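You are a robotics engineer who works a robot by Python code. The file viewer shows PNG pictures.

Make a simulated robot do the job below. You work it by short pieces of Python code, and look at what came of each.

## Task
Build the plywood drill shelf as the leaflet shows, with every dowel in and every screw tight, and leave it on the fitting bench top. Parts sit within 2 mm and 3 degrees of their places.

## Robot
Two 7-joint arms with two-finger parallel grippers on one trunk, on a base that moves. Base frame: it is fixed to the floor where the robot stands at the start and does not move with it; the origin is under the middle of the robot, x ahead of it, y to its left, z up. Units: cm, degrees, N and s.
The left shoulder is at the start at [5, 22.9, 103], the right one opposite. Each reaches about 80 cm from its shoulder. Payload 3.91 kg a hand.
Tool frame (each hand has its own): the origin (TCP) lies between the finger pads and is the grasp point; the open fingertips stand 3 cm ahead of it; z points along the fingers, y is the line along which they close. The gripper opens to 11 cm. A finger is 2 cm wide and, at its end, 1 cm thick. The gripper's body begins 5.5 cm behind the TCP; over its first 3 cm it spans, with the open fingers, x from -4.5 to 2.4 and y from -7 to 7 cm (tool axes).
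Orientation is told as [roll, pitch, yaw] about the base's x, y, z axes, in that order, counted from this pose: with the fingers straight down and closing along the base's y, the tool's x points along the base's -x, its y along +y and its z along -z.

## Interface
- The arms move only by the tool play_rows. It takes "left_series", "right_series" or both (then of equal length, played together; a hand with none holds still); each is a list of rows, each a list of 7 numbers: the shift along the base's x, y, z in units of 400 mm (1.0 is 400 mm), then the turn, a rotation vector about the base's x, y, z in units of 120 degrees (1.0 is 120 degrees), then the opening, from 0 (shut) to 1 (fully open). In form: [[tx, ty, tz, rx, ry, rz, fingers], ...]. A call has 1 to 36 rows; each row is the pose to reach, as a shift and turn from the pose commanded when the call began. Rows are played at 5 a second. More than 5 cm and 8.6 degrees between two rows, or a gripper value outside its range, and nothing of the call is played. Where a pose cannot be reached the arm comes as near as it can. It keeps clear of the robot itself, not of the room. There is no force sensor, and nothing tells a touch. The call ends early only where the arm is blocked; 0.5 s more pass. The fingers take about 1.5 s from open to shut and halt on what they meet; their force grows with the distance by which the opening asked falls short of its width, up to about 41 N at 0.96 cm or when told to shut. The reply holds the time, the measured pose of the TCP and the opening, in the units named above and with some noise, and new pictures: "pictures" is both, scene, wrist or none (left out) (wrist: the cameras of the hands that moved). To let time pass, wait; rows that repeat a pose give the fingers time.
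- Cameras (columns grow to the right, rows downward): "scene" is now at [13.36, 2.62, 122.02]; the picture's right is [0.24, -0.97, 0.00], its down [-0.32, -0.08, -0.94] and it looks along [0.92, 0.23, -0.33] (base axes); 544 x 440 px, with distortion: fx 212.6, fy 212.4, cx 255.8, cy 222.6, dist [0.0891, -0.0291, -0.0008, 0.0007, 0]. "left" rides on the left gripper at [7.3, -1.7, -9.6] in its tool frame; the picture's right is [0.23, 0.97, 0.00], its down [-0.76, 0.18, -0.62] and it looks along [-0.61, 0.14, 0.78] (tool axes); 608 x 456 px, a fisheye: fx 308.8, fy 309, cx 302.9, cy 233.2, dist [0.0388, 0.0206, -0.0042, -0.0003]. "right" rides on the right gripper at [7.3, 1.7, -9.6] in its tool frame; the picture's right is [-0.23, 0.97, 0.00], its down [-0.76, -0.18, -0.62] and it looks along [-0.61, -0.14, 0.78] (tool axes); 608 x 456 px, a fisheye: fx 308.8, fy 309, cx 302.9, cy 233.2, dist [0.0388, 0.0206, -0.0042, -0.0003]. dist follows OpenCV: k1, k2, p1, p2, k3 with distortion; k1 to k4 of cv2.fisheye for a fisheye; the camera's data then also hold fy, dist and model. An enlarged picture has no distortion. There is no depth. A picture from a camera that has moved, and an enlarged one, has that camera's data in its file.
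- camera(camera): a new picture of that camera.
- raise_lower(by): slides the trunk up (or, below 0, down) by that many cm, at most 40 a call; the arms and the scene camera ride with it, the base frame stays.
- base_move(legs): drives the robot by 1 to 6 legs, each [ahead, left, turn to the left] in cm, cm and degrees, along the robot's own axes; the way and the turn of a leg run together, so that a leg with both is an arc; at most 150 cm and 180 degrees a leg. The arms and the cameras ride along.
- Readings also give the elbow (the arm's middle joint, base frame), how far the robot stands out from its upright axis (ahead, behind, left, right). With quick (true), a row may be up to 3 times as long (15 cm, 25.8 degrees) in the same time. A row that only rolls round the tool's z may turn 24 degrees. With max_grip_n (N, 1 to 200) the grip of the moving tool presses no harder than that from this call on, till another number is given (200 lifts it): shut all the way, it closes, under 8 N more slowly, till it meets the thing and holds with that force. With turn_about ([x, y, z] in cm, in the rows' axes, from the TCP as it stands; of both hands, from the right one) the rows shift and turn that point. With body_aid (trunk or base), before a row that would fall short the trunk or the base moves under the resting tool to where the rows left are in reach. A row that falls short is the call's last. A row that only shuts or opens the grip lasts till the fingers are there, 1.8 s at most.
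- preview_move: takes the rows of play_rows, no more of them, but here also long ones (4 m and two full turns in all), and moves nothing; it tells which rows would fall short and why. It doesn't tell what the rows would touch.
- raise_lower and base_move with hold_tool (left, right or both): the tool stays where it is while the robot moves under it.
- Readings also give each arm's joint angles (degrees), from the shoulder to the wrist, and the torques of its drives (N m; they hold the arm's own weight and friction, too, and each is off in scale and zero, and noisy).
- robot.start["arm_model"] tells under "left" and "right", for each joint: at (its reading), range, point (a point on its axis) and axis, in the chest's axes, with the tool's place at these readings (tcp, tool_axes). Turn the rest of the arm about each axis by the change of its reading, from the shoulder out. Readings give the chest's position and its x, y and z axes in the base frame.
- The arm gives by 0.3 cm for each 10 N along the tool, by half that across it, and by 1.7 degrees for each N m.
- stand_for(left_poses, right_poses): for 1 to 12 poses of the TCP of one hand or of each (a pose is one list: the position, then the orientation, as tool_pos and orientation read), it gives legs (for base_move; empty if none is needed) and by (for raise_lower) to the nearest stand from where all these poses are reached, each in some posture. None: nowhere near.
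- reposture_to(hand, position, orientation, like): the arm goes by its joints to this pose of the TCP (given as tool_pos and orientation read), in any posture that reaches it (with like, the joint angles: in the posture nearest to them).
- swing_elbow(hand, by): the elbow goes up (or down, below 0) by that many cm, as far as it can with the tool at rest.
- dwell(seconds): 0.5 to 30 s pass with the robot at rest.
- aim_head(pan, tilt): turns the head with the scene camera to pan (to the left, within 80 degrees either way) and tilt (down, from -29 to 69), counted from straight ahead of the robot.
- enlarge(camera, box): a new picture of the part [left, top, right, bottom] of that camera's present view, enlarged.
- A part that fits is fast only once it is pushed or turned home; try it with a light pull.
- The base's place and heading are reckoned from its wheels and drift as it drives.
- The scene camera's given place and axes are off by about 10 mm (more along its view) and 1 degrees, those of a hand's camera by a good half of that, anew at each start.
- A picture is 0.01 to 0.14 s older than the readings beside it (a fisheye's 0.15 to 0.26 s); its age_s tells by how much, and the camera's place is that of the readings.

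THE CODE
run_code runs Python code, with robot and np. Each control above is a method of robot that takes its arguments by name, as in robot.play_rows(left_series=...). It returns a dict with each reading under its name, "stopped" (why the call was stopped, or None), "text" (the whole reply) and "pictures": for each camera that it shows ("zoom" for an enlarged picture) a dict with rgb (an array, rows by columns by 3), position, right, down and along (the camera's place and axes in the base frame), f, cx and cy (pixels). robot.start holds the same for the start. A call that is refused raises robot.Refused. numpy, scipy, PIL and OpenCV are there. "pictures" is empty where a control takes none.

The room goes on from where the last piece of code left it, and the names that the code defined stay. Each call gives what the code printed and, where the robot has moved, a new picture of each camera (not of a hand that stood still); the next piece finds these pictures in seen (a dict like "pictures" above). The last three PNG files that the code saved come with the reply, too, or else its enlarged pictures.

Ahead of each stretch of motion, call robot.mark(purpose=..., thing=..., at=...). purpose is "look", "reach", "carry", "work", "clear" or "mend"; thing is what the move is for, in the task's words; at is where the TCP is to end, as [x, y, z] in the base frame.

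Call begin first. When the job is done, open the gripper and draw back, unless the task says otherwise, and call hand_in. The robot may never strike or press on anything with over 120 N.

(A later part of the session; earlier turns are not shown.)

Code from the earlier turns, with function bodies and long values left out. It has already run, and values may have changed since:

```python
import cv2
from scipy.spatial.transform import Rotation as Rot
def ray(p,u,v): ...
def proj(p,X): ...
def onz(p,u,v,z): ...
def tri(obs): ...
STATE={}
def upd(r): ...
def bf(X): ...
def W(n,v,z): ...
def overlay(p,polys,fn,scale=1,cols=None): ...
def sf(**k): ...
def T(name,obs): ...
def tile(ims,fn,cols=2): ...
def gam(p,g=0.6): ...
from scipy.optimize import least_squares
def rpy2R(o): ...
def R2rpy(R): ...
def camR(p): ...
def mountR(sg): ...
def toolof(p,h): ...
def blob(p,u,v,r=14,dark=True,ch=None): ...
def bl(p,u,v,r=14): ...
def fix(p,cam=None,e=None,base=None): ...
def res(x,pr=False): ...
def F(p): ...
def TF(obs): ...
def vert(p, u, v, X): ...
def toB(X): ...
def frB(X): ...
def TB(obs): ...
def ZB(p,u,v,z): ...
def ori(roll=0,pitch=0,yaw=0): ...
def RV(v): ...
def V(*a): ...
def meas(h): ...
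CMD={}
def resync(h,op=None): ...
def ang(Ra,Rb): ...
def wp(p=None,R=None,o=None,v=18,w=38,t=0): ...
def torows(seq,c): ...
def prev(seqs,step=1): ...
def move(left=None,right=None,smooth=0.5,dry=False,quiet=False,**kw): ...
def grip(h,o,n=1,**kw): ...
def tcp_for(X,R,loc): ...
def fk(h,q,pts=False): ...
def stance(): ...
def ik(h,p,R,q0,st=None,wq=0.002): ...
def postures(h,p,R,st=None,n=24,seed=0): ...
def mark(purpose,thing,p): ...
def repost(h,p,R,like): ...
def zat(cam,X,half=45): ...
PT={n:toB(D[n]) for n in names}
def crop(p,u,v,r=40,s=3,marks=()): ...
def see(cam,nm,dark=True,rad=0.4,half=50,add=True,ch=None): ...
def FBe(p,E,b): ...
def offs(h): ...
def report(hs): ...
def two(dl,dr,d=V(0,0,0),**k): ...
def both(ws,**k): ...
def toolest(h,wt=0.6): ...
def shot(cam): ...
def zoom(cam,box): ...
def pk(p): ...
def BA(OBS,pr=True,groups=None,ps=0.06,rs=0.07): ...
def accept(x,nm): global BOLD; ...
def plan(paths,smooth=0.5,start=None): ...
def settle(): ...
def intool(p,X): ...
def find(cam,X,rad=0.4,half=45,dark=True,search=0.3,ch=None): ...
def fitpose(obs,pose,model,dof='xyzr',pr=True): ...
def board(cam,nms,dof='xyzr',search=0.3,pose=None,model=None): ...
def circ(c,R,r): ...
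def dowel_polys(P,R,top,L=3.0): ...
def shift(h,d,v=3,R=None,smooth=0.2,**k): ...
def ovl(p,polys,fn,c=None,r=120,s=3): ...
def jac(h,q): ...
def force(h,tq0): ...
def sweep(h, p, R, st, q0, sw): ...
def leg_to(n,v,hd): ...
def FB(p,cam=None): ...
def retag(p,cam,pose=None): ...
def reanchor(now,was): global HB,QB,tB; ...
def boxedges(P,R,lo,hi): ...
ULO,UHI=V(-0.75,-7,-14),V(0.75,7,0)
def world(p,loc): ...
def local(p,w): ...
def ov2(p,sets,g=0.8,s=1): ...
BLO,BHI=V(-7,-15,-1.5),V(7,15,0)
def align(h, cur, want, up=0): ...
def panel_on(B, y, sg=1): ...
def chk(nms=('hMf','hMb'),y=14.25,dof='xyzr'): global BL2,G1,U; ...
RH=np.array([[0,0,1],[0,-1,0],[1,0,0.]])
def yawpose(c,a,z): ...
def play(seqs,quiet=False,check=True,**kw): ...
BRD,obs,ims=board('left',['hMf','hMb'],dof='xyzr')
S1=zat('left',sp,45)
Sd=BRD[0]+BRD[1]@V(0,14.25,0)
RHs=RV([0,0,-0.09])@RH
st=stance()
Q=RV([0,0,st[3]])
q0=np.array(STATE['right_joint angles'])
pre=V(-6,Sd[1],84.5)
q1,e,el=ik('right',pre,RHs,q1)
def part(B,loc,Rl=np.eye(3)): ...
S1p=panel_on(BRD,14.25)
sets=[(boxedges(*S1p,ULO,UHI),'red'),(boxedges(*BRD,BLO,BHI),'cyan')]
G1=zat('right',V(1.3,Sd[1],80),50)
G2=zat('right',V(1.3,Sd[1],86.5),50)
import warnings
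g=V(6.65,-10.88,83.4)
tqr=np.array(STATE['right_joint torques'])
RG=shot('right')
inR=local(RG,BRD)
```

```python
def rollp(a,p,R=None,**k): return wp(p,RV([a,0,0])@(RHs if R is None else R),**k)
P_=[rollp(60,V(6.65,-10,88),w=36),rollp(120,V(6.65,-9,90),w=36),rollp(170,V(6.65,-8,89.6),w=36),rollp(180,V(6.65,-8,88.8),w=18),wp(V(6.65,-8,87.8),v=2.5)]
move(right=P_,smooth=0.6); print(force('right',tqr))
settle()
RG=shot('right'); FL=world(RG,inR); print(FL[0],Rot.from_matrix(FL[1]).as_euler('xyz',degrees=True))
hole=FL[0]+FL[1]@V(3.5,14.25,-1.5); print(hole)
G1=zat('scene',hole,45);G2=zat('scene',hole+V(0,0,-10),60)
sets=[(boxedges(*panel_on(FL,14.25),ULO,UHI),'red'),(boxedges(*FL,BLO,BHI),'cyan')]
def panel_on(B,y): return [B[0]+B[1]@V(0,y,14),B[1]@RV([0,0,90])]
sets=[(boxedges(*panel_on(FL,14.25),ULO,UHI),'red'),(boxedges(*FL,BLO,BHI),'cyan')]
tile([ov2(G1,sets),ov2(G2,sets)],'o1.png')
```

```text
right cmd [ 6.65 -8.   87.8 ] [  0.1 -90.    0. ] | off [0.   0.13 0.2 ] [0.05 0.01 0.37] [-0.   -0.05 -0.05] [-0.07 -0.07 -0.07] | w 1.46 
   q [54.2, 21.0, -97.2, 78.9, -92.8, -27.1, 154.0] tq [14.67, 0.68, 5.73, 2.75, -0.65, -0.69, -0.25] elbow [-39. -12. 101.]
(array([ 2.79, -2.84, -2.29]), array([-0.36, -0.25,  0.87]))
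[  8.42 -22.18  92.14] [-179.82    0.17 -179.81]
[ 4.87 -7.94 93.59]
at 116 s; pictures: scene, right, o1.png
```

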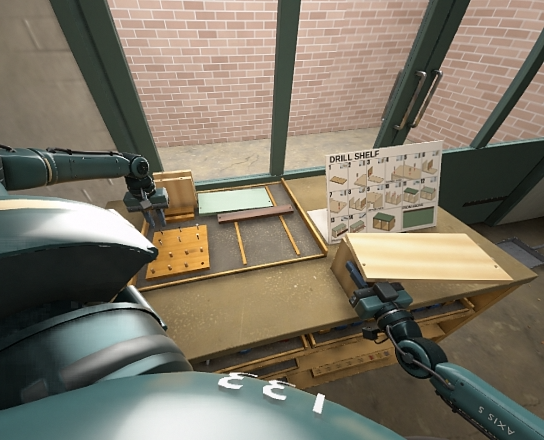

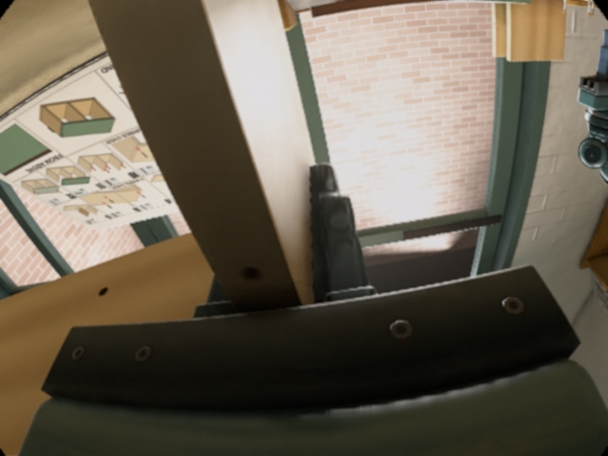

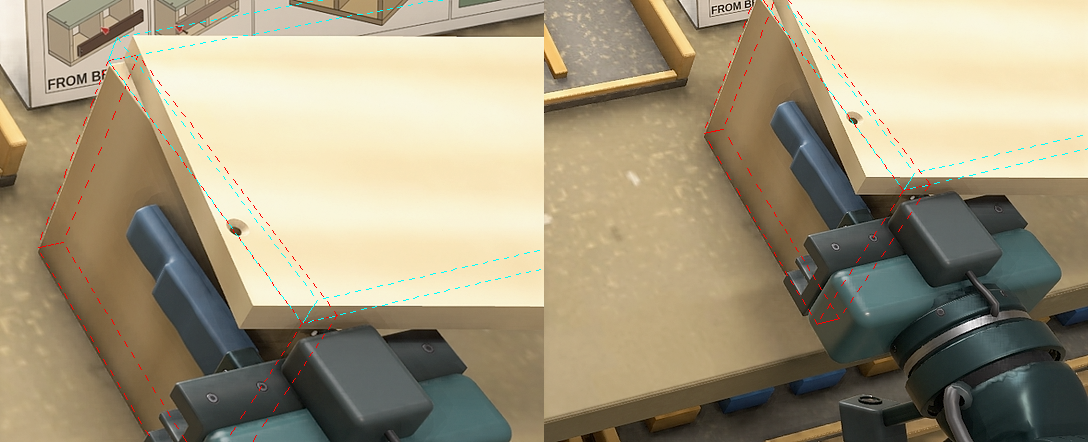

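```python
zt=FL[0][2]+1.5
print('hole',ZB(G1,235,227,zt),'corners',ZB(G1,134,36,zt),ZB(G1,253,306,zt))
hd=ZB(S1,301,315,82.67); ft=ZB(S1,282,202,80.25); print(hd,ft,intool(S1,hd))
def heads(nms,cam='left',z=None):
    obs=[]
    for n in nms:
        p,a,b,im=find(cam,PT[n],0.38,dark=False,ch=2,search=0.35); obs.append((p,n,a,b))
    return obs
obs=heads(['s0','s1','s3','s4'])+[(S1,'s5',301,315)]
SM={n:PT[n]-PT['s5'] for n in ['s0','s1','s2','s3','s4','s5']}
f=fitpose(obs,[PT['s5'],np.eye(3)],SM,'xyzr')
hd=f[0]; ft=ZB(S1,282,202,hd[2]-2.42); print(hd,ft)
ax=0.6*hd+0.4*ft
c=CMD['left'][0]; P,R=S1['tool']
g=c+V(ax[0],ax[1],hd[2]+1.5)-P
mark('reach','screw',g)
move(left=[wp(g,v=5)],smooth=0.3); settle()
S2=zat('left',hd+V(0,0,-0.8),45)
obs=heads(['s0','s1','s3','s4'])
f=fitpose(obs,f,SM,'xyz'); print('head in tool',intool(S2,f[0]))
ovl(S2,[circ(f[0],np.eye(3),0.37),circ(S2['tool'][0]+S2['tool'][1]@V(0,0,intool(S2,f[0])[2]),np.eye(3),0.37)],'o1.png',f[0]+V(0,0,-1),200,2)
```

```text
hole [ 4.95 -6.15 93.64] corners [15.25 -7.9  93.64] [ 1.65 -4.71 93.64]
[40.32 45.02 82.67] [40.54 44.91 80.25] [0.04 0.   5.01]
fit [40.34 45.   82.69] [ 0.    0.   -0.09] res mm [ 0.06  0.06  0.05 -0.46  0.07  0.14  0.03  0.05 -0.21  0.22]
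[40.34 45.   82.69] [40.53 44.91 80.27]
left cmd [40.4  44.99 84.18] [ 0.  0. -0.] | off [-0.01 -0.06  0.02] [-0.01 -0.04  0.02] [-0.09 -0.24 -0.29] [-0.1  -0.3  -0.18] | w 2.38 
   q [74.1, 92.6, -106.3, 73.6, 100.7, -59.3, 32.1] tq [4.32, 4.11, 3.81, -0.22, 0.02, 0.09, 0.09] elbow [ 17.  57. 118.]
fit [40.36 45.01 82.6 ] [ 0.    0.   -0.09] res mm [ 0.08  0.18 -0.06 -0.42 -0.01  0.16 -0.02  0.08]
head in tool [0.04 0.05 1.6 ]
at 118 s; pictures: scene, right, left, o1.png
```

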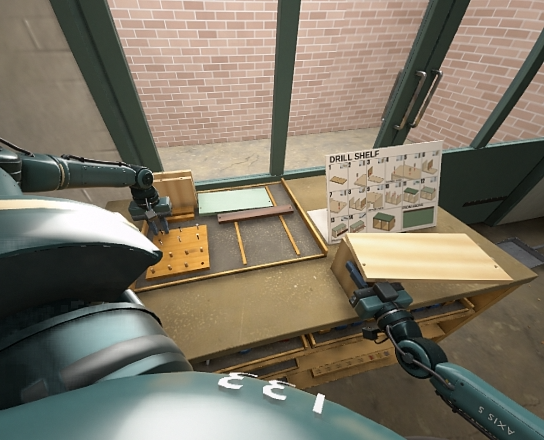

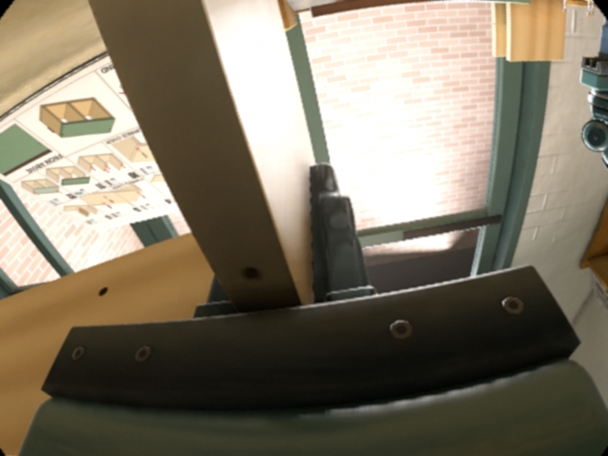

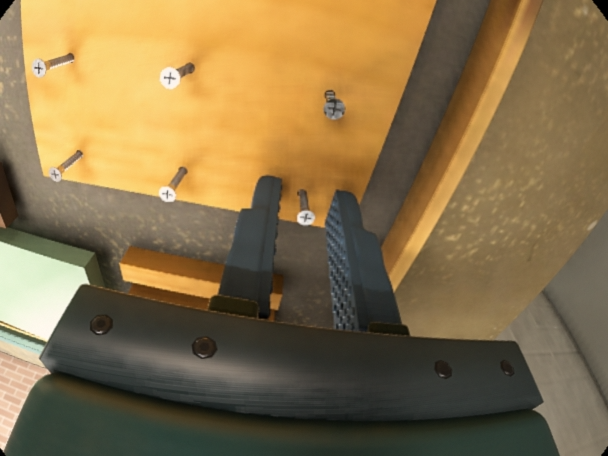

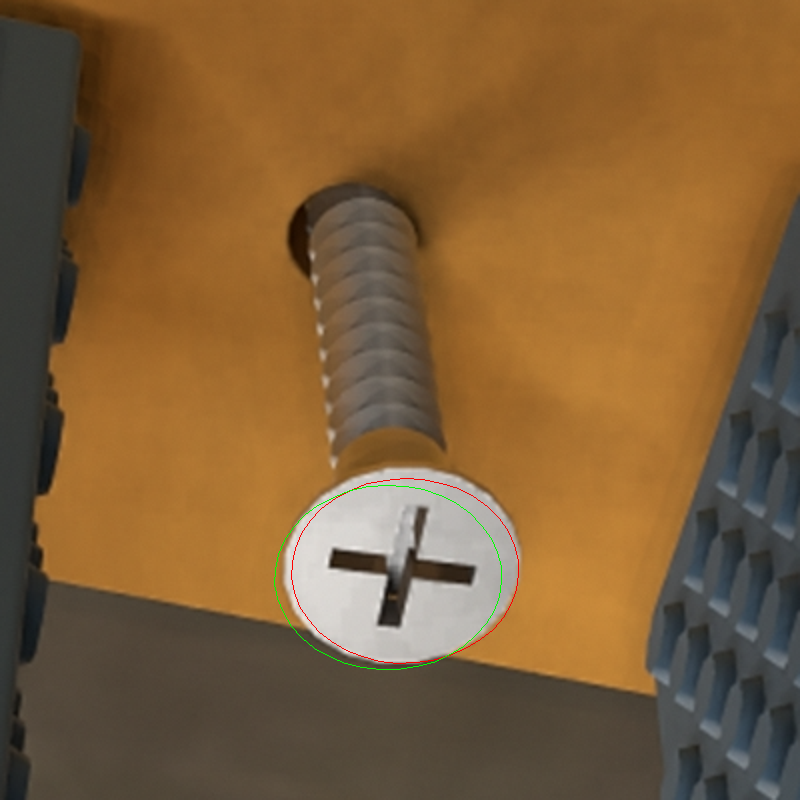

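```python
grip('left',0,max_grip_n=200)
S3=zat('left',hd+V(0,0,-0.8),45)
hov=V(4.0,-2.2,97.5)
mark('carry','screw',V(4.9,-7.95,96.7))
move(left=[wp(CMD['left'][0]+V(0,0,2.5),v=5),wp(V(37,41,92),ori(0,0,-8),v=14),wp(V(10,4,100),ori(0,0,-80)),wp(hov,ori(0,0,-90),v=10)])
settle()
P,R=toolest('left')
S4=zat('left',P+R@V(0,0,3.2),45);S5=zat('scene',P+R@V(0,0,4),45)
tile([S3,S4,S5],'o1.png',3)
```

```text
left cmd [40.4  44.99 84.18] [ 0.  0. -0.] | off [-0.07 -0.05 -0.03] [ 0.08 -0.08  0.16] [-0.11 -0.39 -0.14] [-0.   -0.4  -0.18] | w 0.65 
   q [74.1, 92.5, -106.3, 73.4, 100.9, -59.1, 32.0] tq [4.56, 3.82, 4.14, 0.03, -0.03, -0.06, 0.09] elbow [ 17.  57. 118.]
left cmd [ 4.  -2.2 97.5] [  0.   0. -90.] | off [-0.02 -0.03  0.05] [-0.11  0.03  0.15] [-0.09 -0.21  0.26] [-0.2  -0.2   0.12] | w 0.61 
   q [88.3, 28.3, -91.7, 97.3, 88.0, -87.6, 33.6] tq [15.32, 0.24, 5.16, 0.7, -0.12, 0.12, -0.02] elbow [ 19.  24. 118.]
at 125 s; pictures: scene, right, left, o1.png
```

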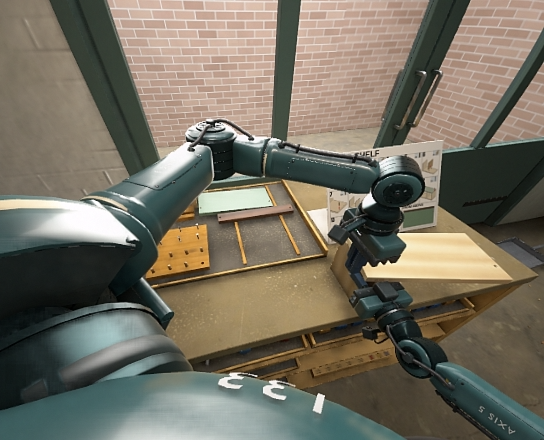

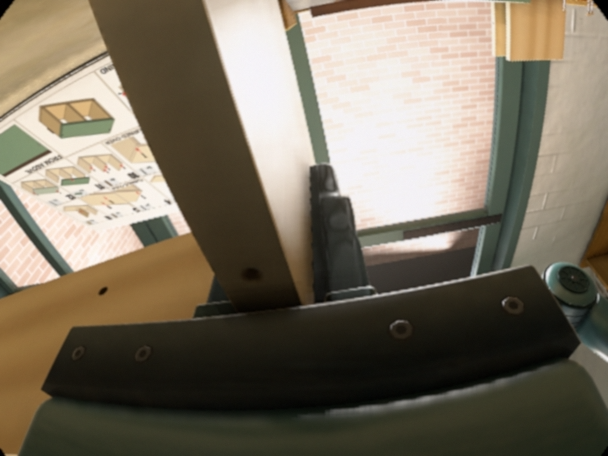

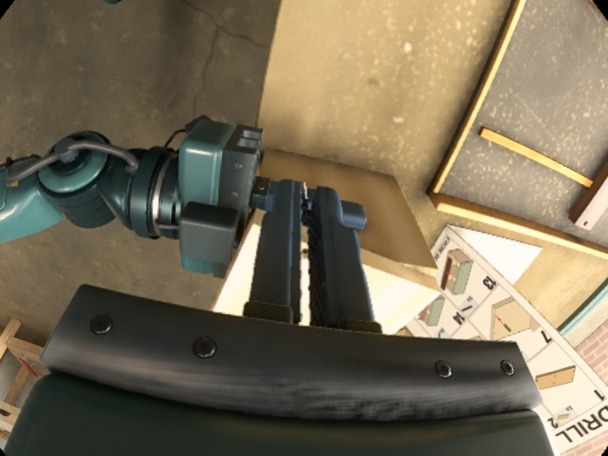

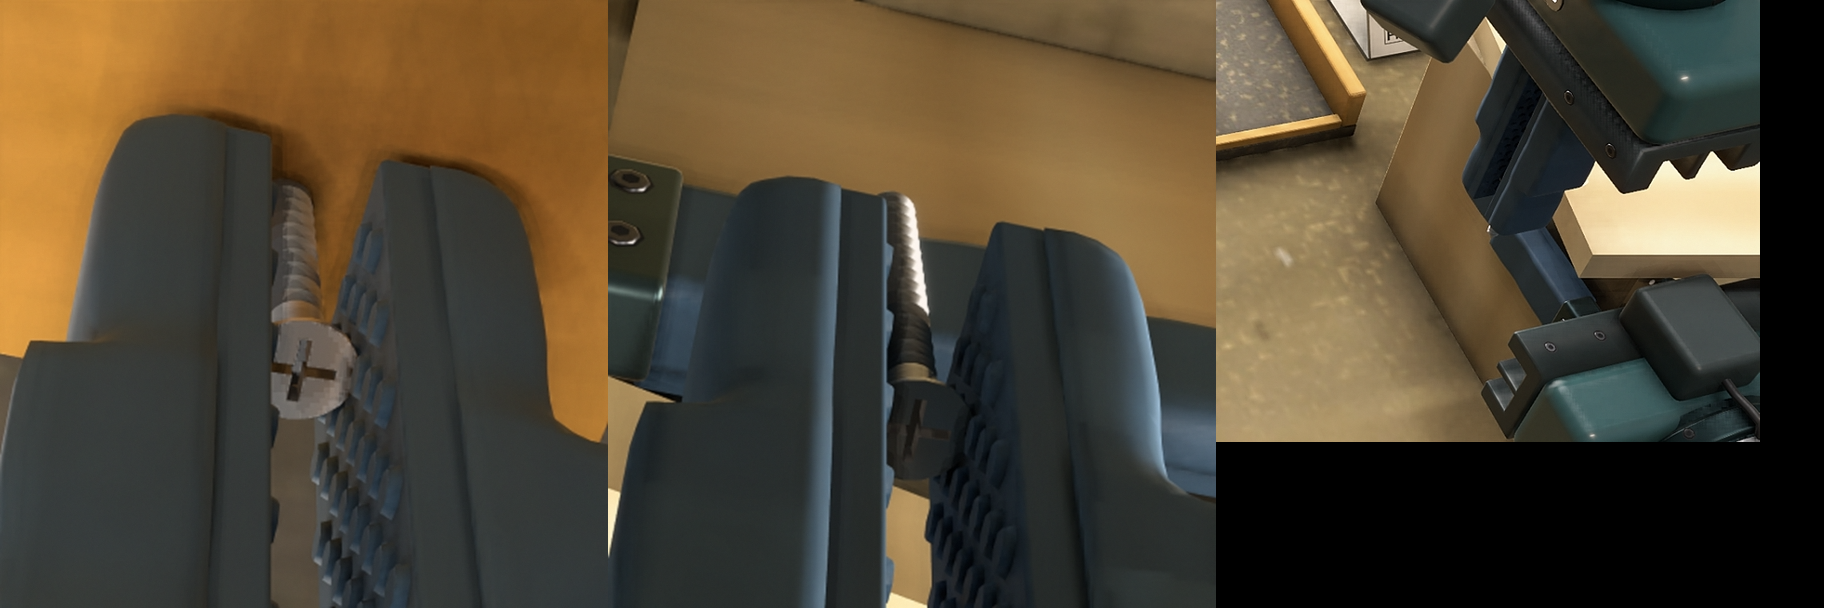

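```python
def screw_polys(P,R,hd,ax=V(0,0,1),L=3.5):
    ax=ax/np.linalg.norm(ax); x=np.cross(V(0,1,0),ax);x/=np.linalg.norm(x); Rs=R@np.stack([x,np.cross(ax,x),ax],1); c=P+R@hd
    return [circ(c,Rs,0.39),circ(c+Rs[:,2]*(L-0.4),Rs,0.2),circ(c+Rs[:,2]*L,Rs,0.03)]
i1=ovl(S4,screw_polys(*S4['tool'],V(0,0,1.55)),None,S4['tool'][0]+S4['tool'][1]@V(0,0,3.2),200,2).resize((608,608))
def swiv(B,a,y=14.25):
    d=B[0]+B[1]@V(-3.5,y,0); Rz=RV([0,0,a]); return [d+Rz@(B[0]-d),Rz@B[1]]
SW=swiv(FL,-14)
G1=zoom('left',[345,190,465,310]);G2=zoom('left',[200,200,320,320]);G3=zoom('left',[250,125,410,245])
sets=[(boxedges(*panel_on(FL,14.25),ULO,UHI),'red'),(boxedges(*SW,BLO,BHI),'cyan')]
tile([i1,ov2(G1,sets),ov2(G2,sets),ov2(G3,sets)],'o1.png')
```

```text
at 125 s; pictures: o1.png
```

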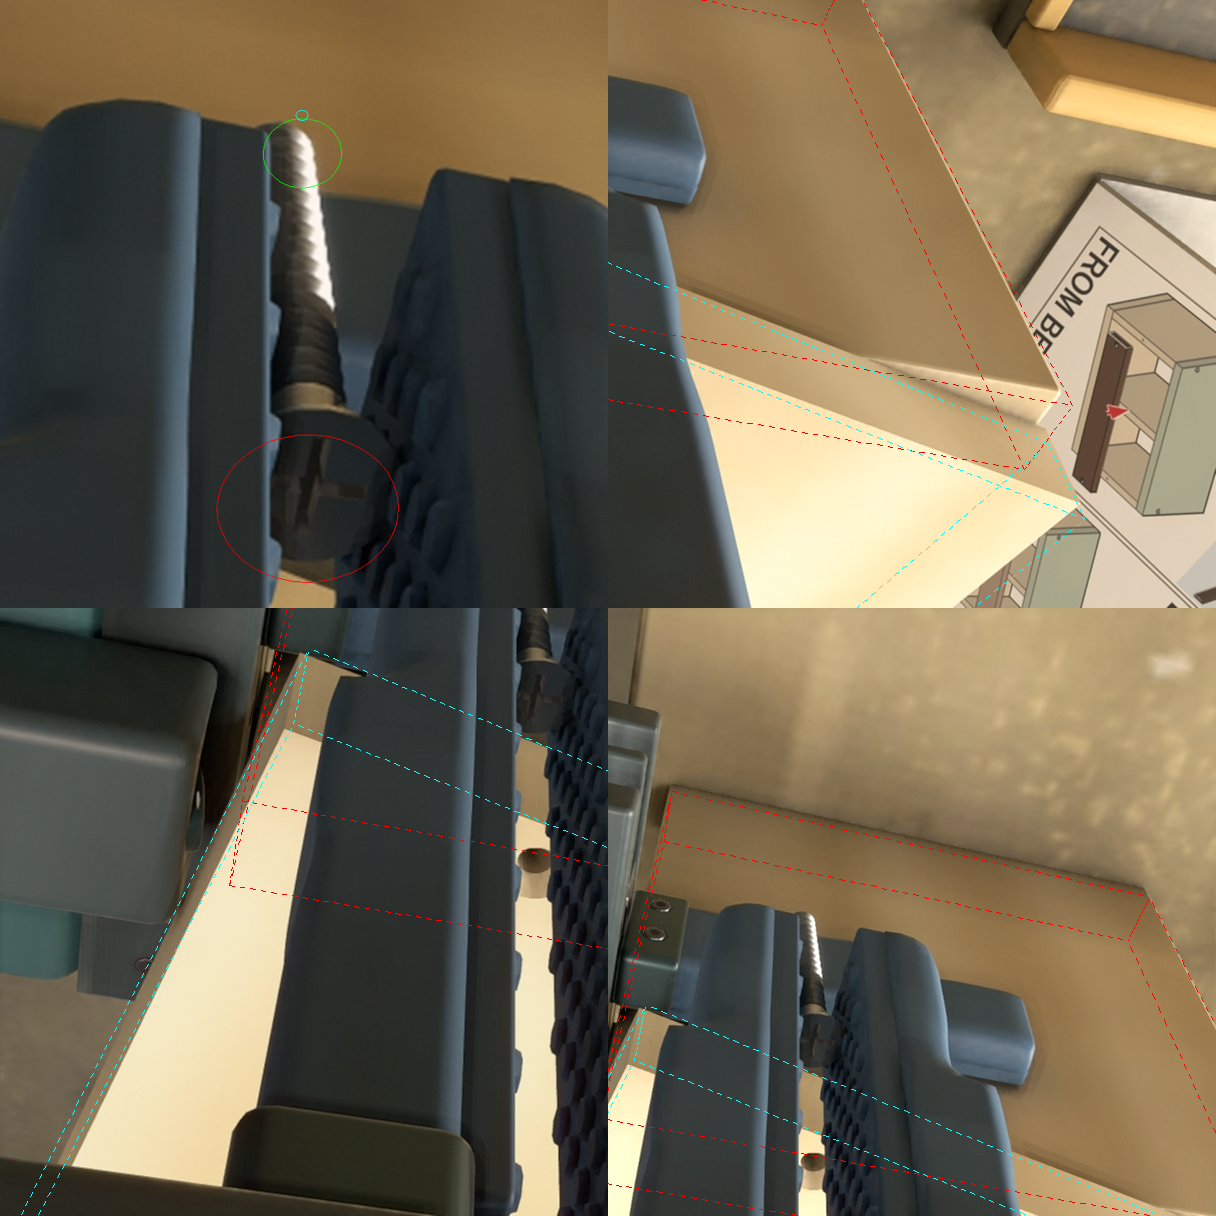

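```python
mark('mend','base board',V(4.7,-6.2,94.75))
tq0=np.array(STATE['left_joint torques'])
move(left=[wp(V(4.6,-3.2,94.75),v=6),wp(V(4.7,-5.6,94.75),v=2.5),wp(V(4.7,-6.2,94.75),v=1.2)],smooth=0.3); print(force('left',tq0)); settle()
G1=zoom('left',[340,160,480,300]);G2=zoom('left',[200,140,320,260]);G3=zat('scene',V(8,-7.2,92),45)
sets=[(boxedges(*panel_on(FL,14.25),ULO,UHI),'red'),(boxedges(*FL,BLO,BHI),'cyan')]
tile([ov2(G1,sets),ov2(G2,sets),G3],'o1.png',3)
```

```text
left cmd [ 4.7  -6.2  94.75] [  0.   0. -90.] | off [ 0.03 -0.03  0.16] [-0.02 -0.03  0.17] [-0.15 -0.07  0.28] [-0.2  -0.1   0.22] | w 0.62 
   q [86.4, 22.1, -93.4, 85.4, 86.9, -84.9, 28.1] tq [17.13, -0.68, 4.99, 0.29, -0.18, 0.34, -0.01] elbow [ 17.  21. 117.]
(array([ 0.57, -3.29, -0.3 ]), array([ 0.18,  0.12, -0.07]))
at 128 s; pictures: scene, right, left, o1.png
```

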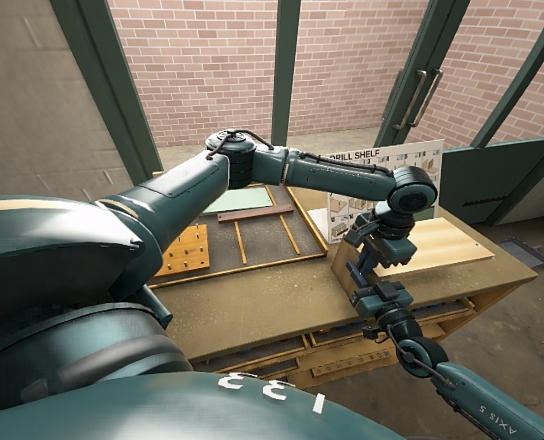

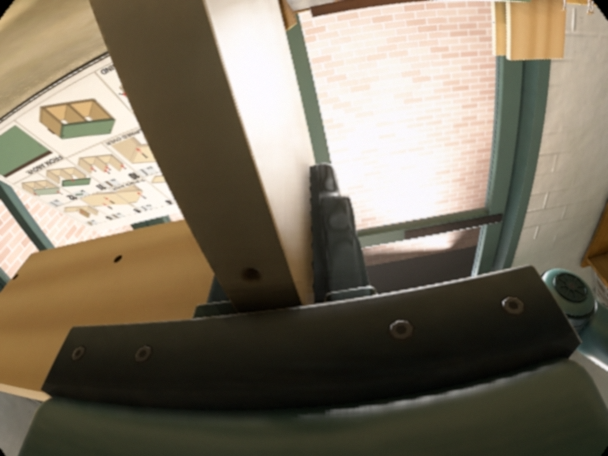

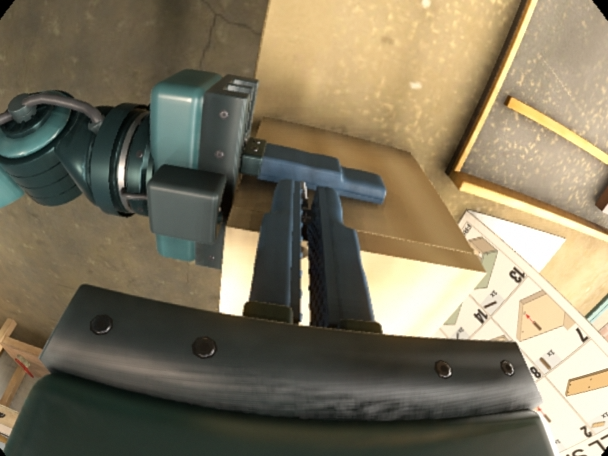

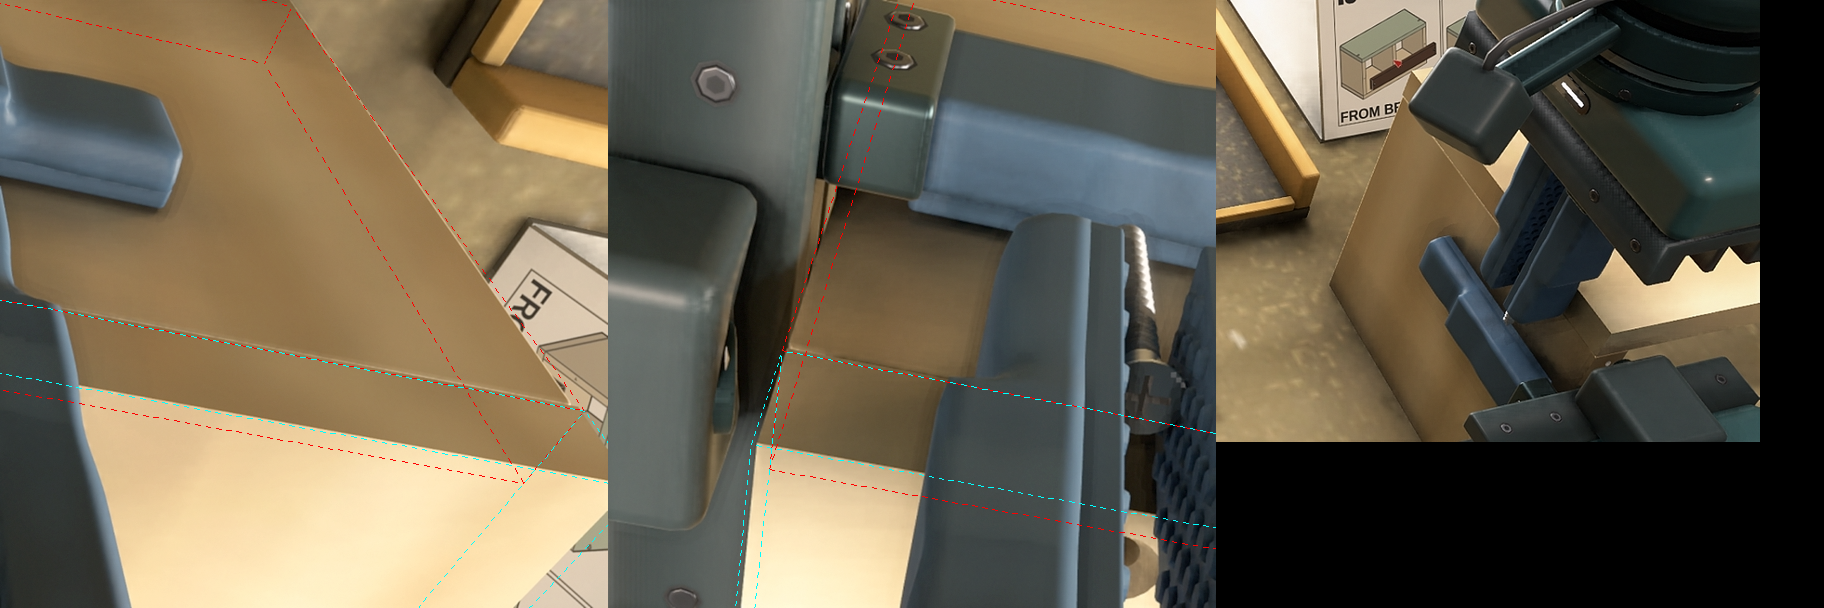

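```python
G4=zoom('left',[430,215,530,315])
def corner(p,u,v,r=7):
    g=cv2.cvtColor(p['rgb'],cv2.COLOR_RGB2GRAY); c=np.array([[[u,v]]],np.float32)
    cv2.cornerSubPix(g,c,(r,r),(-1,-1),(3,50,0.01)); return float(c[0,0,0]),float(c[0,0,1])
BM={'cN':V(7,15,-1.5),'cF':V(-7,15,-1.5),'s':V(3.5,14.25,-1.5)}
u,v=proj(FB(G4),FL[0]+FL[1]@BM['cF'])[0]; print(u,v)
ovl(G4,[[FL[0]+FL[1]@BM['cF']]],'o1.png',FL[0]+FL[1]@BM['cF'],60,4)
cf=corner(G4,u-8,v-5,12); cn=corner(G2,149,444); print(cf,cn)
FL2=fitpose([(G2,'cN',*cn),(G4,'cF',*cf)],FL,BM,'xyzr')
hole=FL2[0]+FL2[1]@BM['s']; print(hole,ZB(G2,527,566,hole[2]))
```

```text
318.92604493050817 333.2078068403306
(307.9963684082031, 328.3022766113281) (148.52154541015625, 442.33978271484375)
fit [  8.46 -22.28  91.98] [-179.82    0.17 -179.77] res mm [-0.  0.  0.  0.]
[ 4.89 -8.04 93.43] [ 5.06 -7.96 93.43]
at 128 s; pictures: o1.png
```

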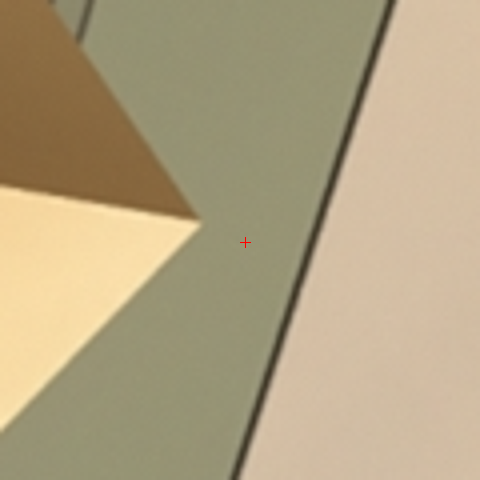

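```python
hov=V(hole[0]+0.1,hole[1]-0.05,hole[2]+5.55)
mark('carry','screw',hov-V(0,0,1.9))
move(left=[wp(V(4.8,-5.5,96),v=6),wp(V(4.9,-6.2,99.6),v=8),wp(hov+V(0,0,0.4),v=5),wp(hov,v=3)],smooth=0.3); settle()
G1=zat('left',hole+V(0,0,1.3),45);G3=zat('scene',hole+V(0,0,1),45)
P,R=G1['tool']
i1=ovl(G1,screw_polys(P,R,V(0.03,0,1.65))+[circ(hole,np.eye(3),0.4)],None,hole+V(0,0,1.5),200,2)
u,v=proj(FB(G3),hole)[0]
tile([i1,crop(G3,u,v-20,100,4)],'o1.png')
```

```text
left cmd [ 4.99 -8.09 98.98] [  0.   0. -90.] | off [-0.04 -0.06  0.07] [-0.09 -0.02  0.04] [-0.18 -0.07  0.17] [-0.2  -0.1   0.22] | w 0.59 
   q [89.9, 19.1, -91.2, 80.2, 89.9, -88.6, 25.6] tq [16.87, -0.87, 4.79, 0.74, 0.03, 0.07, 0.09] elbow [ 16.  20. 119.]
at 130 s; pictures: scene, right, left, o1.png
```

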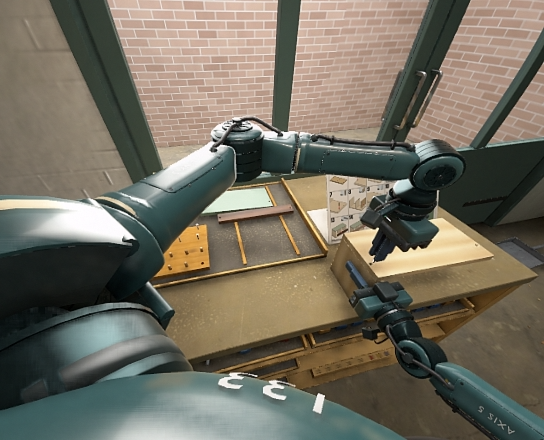

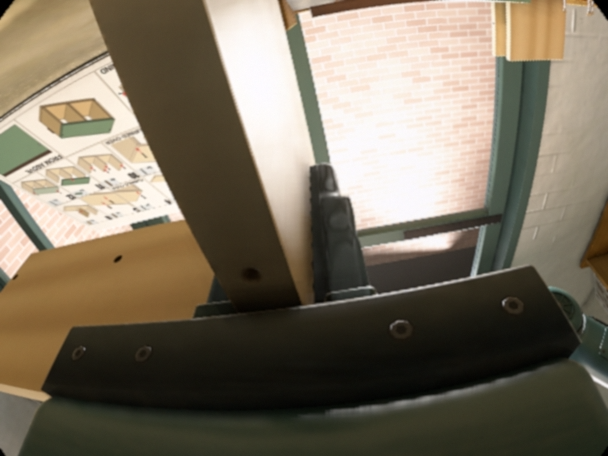

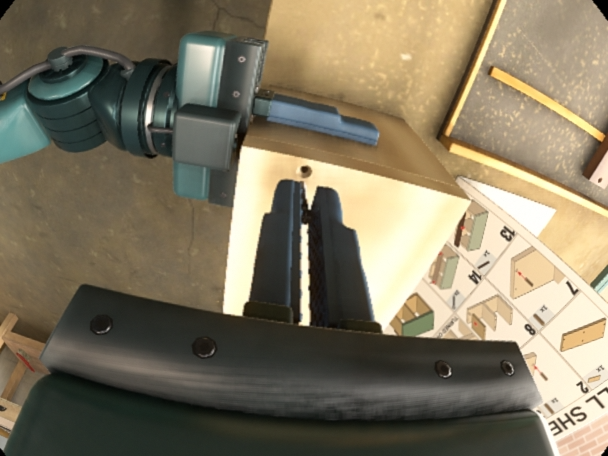

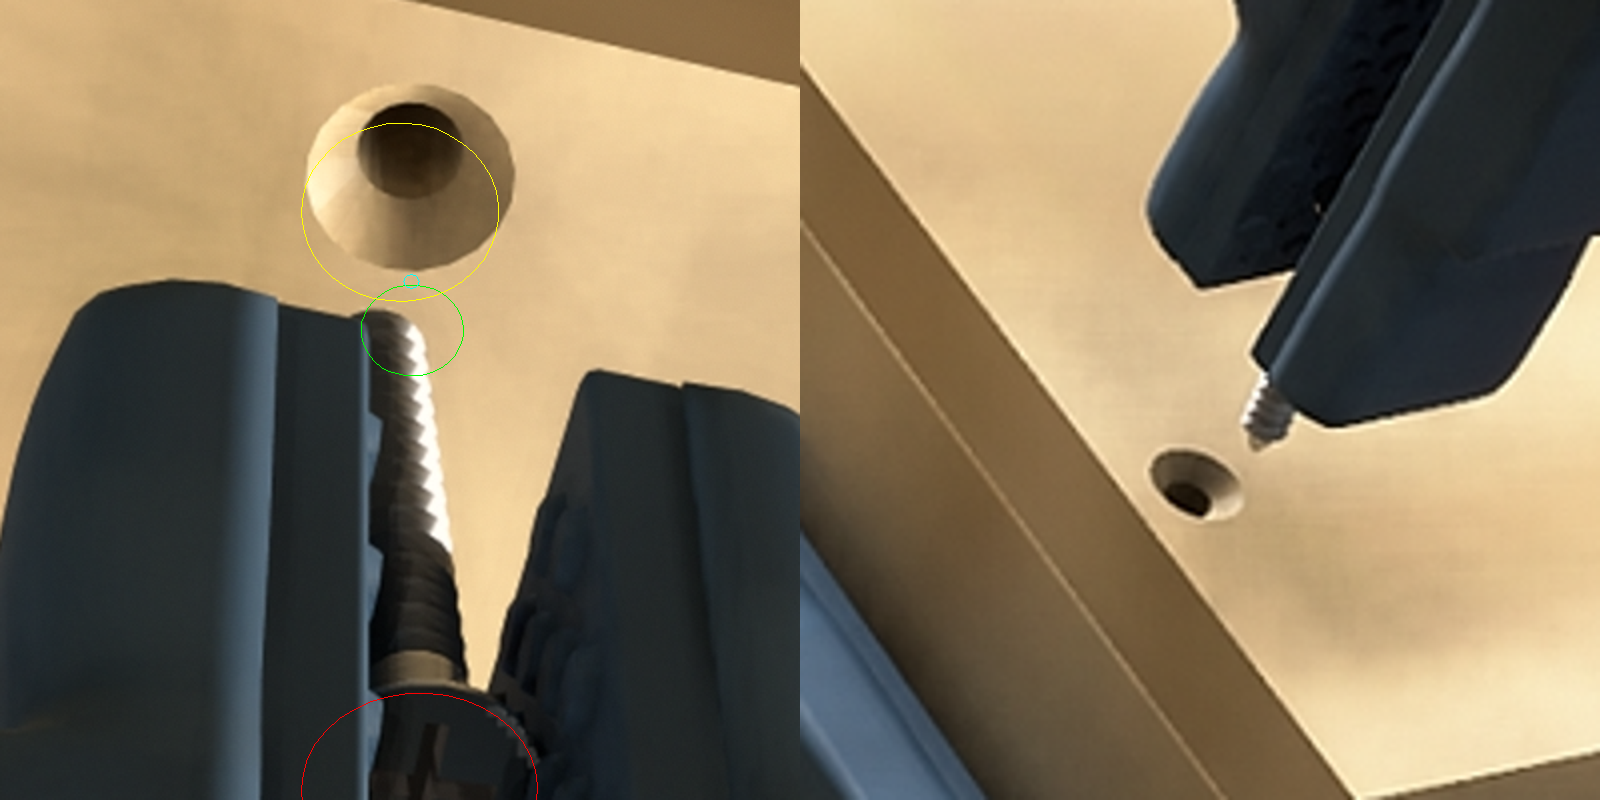

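```python
def uncrop(p,c,r,s,x,y,rnd=False):
    u,v=proj(FB(p),c)[0] if len(c)==3 else c
    u0,v0=(int(round(u))-r,int(round(v))-r) if rnd else (int(u)-r,int(v)-r)
    return u0+(x+0.5)/s-0.5,v0+(y+0.5)/s-0.5
def reloff(X,views):
    # offset of a point from X, from pixel pairs (X's pixel, the point's pixel) in several pictures
    def f(d):
        out=[]
        for p,a,b in views:
            q=FB(p); px=p['f']/((X-q['position'])@q['along'])
            out+=list(((proj(q,X+d)[0]-proj(q,X)[0])-(np.array(b)-a))/px*10)
        return np.array(out)
    s=least_squares(f,np.zeros(3)); return s.x,f(s.x)
hl=uncrop(G1,hole+V(0,0,1.5),200,2,411,177); tl=uncrop(G1,hole+V(0,0,1.5),200,2,381,312)
hs=uncrop(G3,(u,v-20),100,4,396,484,True); ts=uncrop(G3,(u,v-20),100,4,456,450,True)
print(TB([(G1,*hl),(G3,*hs)]))
d,e=reloff(hole,[(G1,hl,tl),(G3,hs,ts)]);print(d,e)
tipw=TB([(G1,*tl),(G3,*ts)]);print(tipw,intool(G1,tipw[0]))
print('hole by left',ZB(G1,*hl,hole[2]),intool(G1,ZB(G1,*hl,hole[2])))
```

```text
(array([ 4.88, -7.89, 93.45]), [0.04, 0.04])
[-0.05 -0.4   0.47] [-0.18  0.22 -0.25  0.03]
(array([ 4.83, -8.29, 93.92]), [0.07, 0.07]) [-0.17 -0.12  5.1 ]
hole by left [ 4.9  -7.87 93.43] [ 0.26 -0.05  5.59]
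at 130 s; pictures: none, as the robot has not moved
```

```python
hole=V(4.89,-7.88,93.45)
c=CMD['left'][0].copy()
tq0=np.array(STATE['left_joint torques'])
mark('work','screw',V(4.9,-7.9,96.8))
move(left=[wp(c+V(0.05,0.40,-0.3),v=2),wp(c+V(0.04,0.36,-1.0),v=1.5),wp(c+V(-0.04,0.22,-1.7),v=1.5),wp(c+V(-0.05,0.2,-2.2),v=1.5)],smooth=0.2); print(force('left',tq0)); settle()
def lookscrew(fn='o1.png',half=45):
    global G1,G3
    G1=zat('left',hole+V(0,0,1.0),half);G3=zat('scene',hole+V(0,0,1),45)
    P,R=G1['tool']
    i1=ovl(G1,[circ(hole,np.eye(3),0.42),circ(P+R@V(0,0,1.65),R,0.39)],None,hole+V(0,0,1.2),200,2)
    u,v=proj(FB(G3),hole)[0]
    tile([i1,crop(G3,u,v-20,100,4)],fn); print('tool',P)
lookscrew()
```

```text
left cmd [ 4.94 -7.89 96.78] [  0.   0. -90.] | off [-0.03  0.02  0.15] [-0.1   0.01  0.17] [-0.15 -0.34  0.16] [-0.1  -0.3   0.22] | w 0.59 
   q [87.8, 19.4, -92.1, 80.7, 88.1, -86.9, 25.9] tq [15.97, -1.2, 4.87, 1.0, 0.15, 0.42, 0.04] elbow [ 16.  20. 117.]
(array([-2.35, -0.76, -2.05]), array([-0.21, -0.16,  0.01]))
tool [ 4.9  -7.87 96.86]
at 133 s; pictures: scene, right, left, o1.png
```

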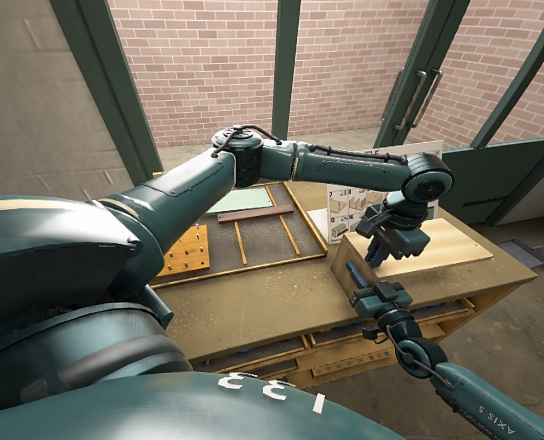

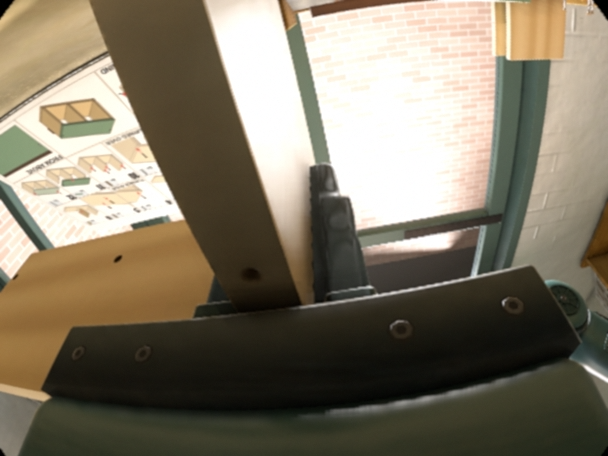

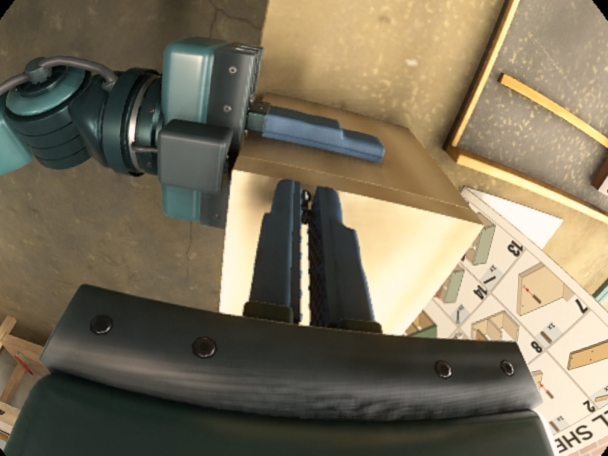

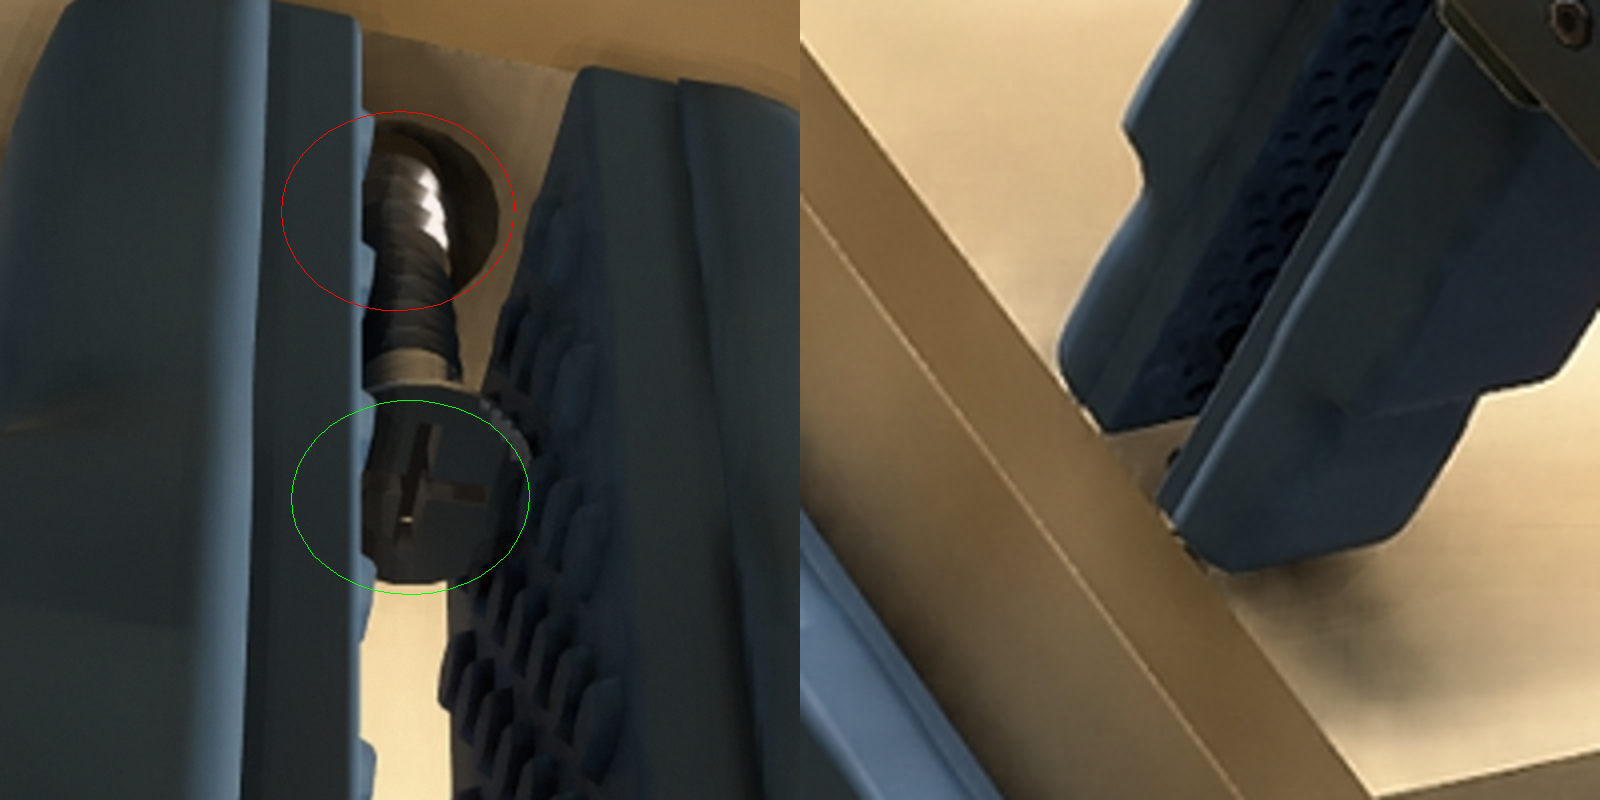

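```python
def spin(h,a,step=20,o=None,**k):
    c=CMD[h]; n=int(np.ceil(abs(a)/step)); ax=c[1][:,2]
    return play({h:[[c[0],RV(ax*a*(i+1)/n)@c[1],c[2] if o is None else o] for i in range(n)]},check=False,**k)
shift('left',V(-0.03,0,-0.25),v=2); print(force('left',tq0))
r=spin('left',180,step=12); print(force('left',tq0)); print([l for l in r['text'].split('\n') if 'allow' in l]); settle()
lookscrew()
```

```text
left cmd [ 4.91 -7.89 96.53] [  0.   0. -90.] | off [ 0.03 -0.13  0.32] [-0.01 -0.1   0.26] [-0.21 -0.22  0.27] [-0.2  -0.2   0.22] | w 0.59 
   q [87.6, 19.3, -92.1, 80.5, 88.0, -86.8, 25.8] tq [14.23, -1.67, 3.91, 0.66, 0.04, 0.53, 0.03] elbow [ 16.  20. 118.]
(array([-2.34, -3.15, -5.91]), array([ 0.08, -0.2 ,  0.  ]))
left cmd [ 4.91 -7.89 96.53] [ 0.  0. 90.] | off [-0.22 -0.03  0.07] [-0.02 -0.12  0.17] [-0.18 -0.17  0.23] [-0.2  -0.2   0.32] | w 0.64 
   q [88.0, 19.4, -92.7, 80.7, 88.5, -86.3, -153.9] tq [14.58, -0.3, 3.84, 0.57, -0.09, 0.11, -0.09] elbow [ 16.  20. 118.]
(array([-0.34, -0.27, -4.69]), array([-0.13, -0.11, -0.12]))
["left joints allow a turn about the tool's z of: [10.0, -320.0]"]
tool [ 4.84 -7.93 96.6 ]
at 138 s; pictures: scene, right, left, o1.png
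```

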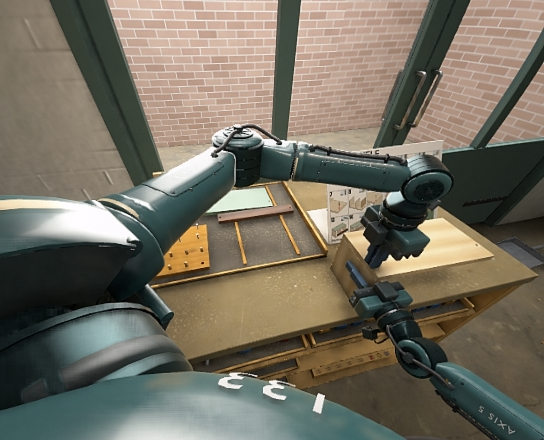

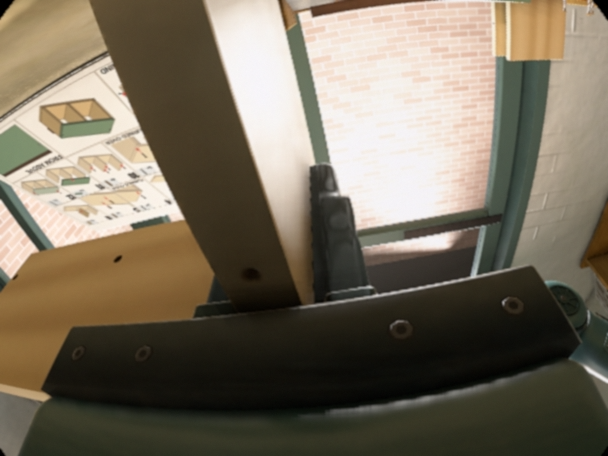

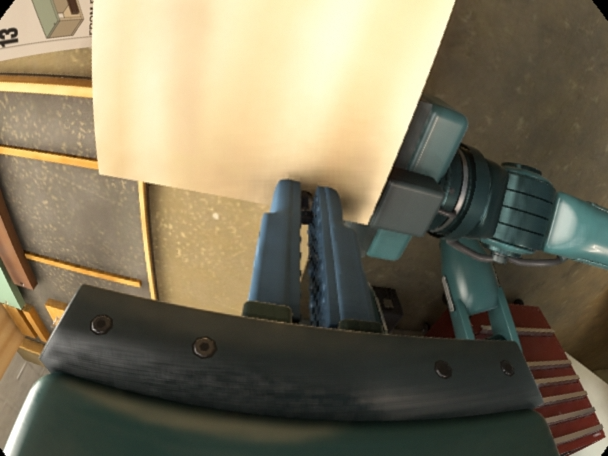

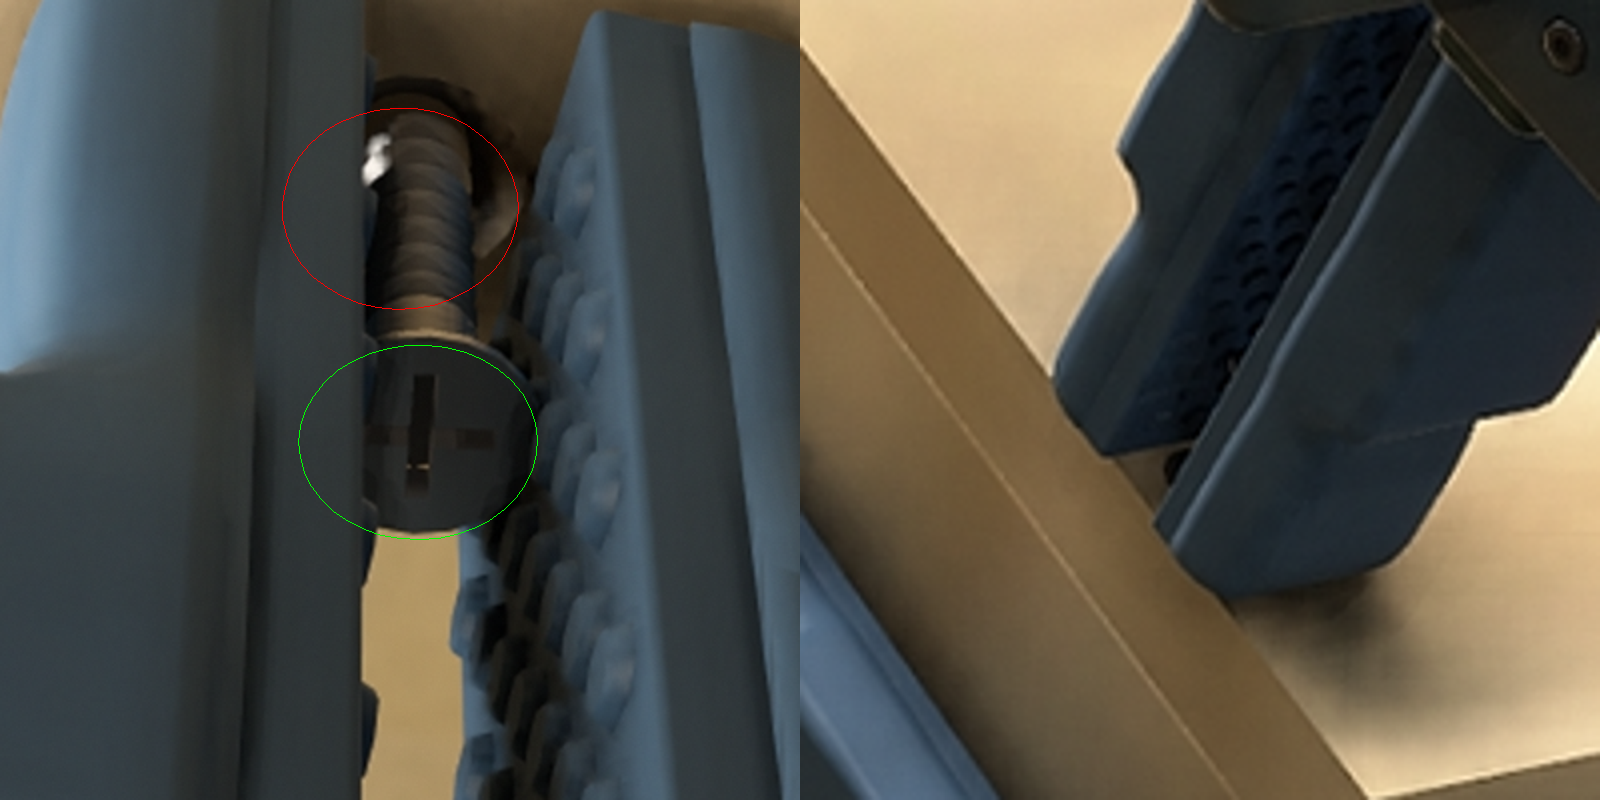

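```python
def unwind(h,a,p=None,o=1.7):
    c=CMD[h]; ax=c[1][:,2]; p=c[0] if p is None else np.array(p,float)
    n=int(np.ceil(abs(a)/23.5))
    seq=[[c[0],c[1],o],[p,c[1],o]]+[[p,RV(ax*a*(i+1)/n)@c[1],o] for i in range(n)]
    return play({h:seq},check=False)
unwind('left',-312,V(4.91,-7.87,96.9)); settle()
lookscrew()
```

```text
left cmd [ 4.91 -7.87 96.9 ] [ 0.  0. 42.] | off [ 0.11 -0.1   0.18] [-0.08 -0.09  0.1 ] [ 0.02 -0.13  0.18] [ 0.07 -0.07  0.12] | w 1.75 
   q [88.0, 19.2, -91.9, 80.3, 88.5, -87.3, 157.7] tq [16.74, -0.19, 4.82, 0.56, -0.02, 0.11, 0.02] elbow [ 16.  20. 118.]
tool [ 4.93 -7.92 96.97]
at 143 s; pictures: scene, right, left, o1.png
```

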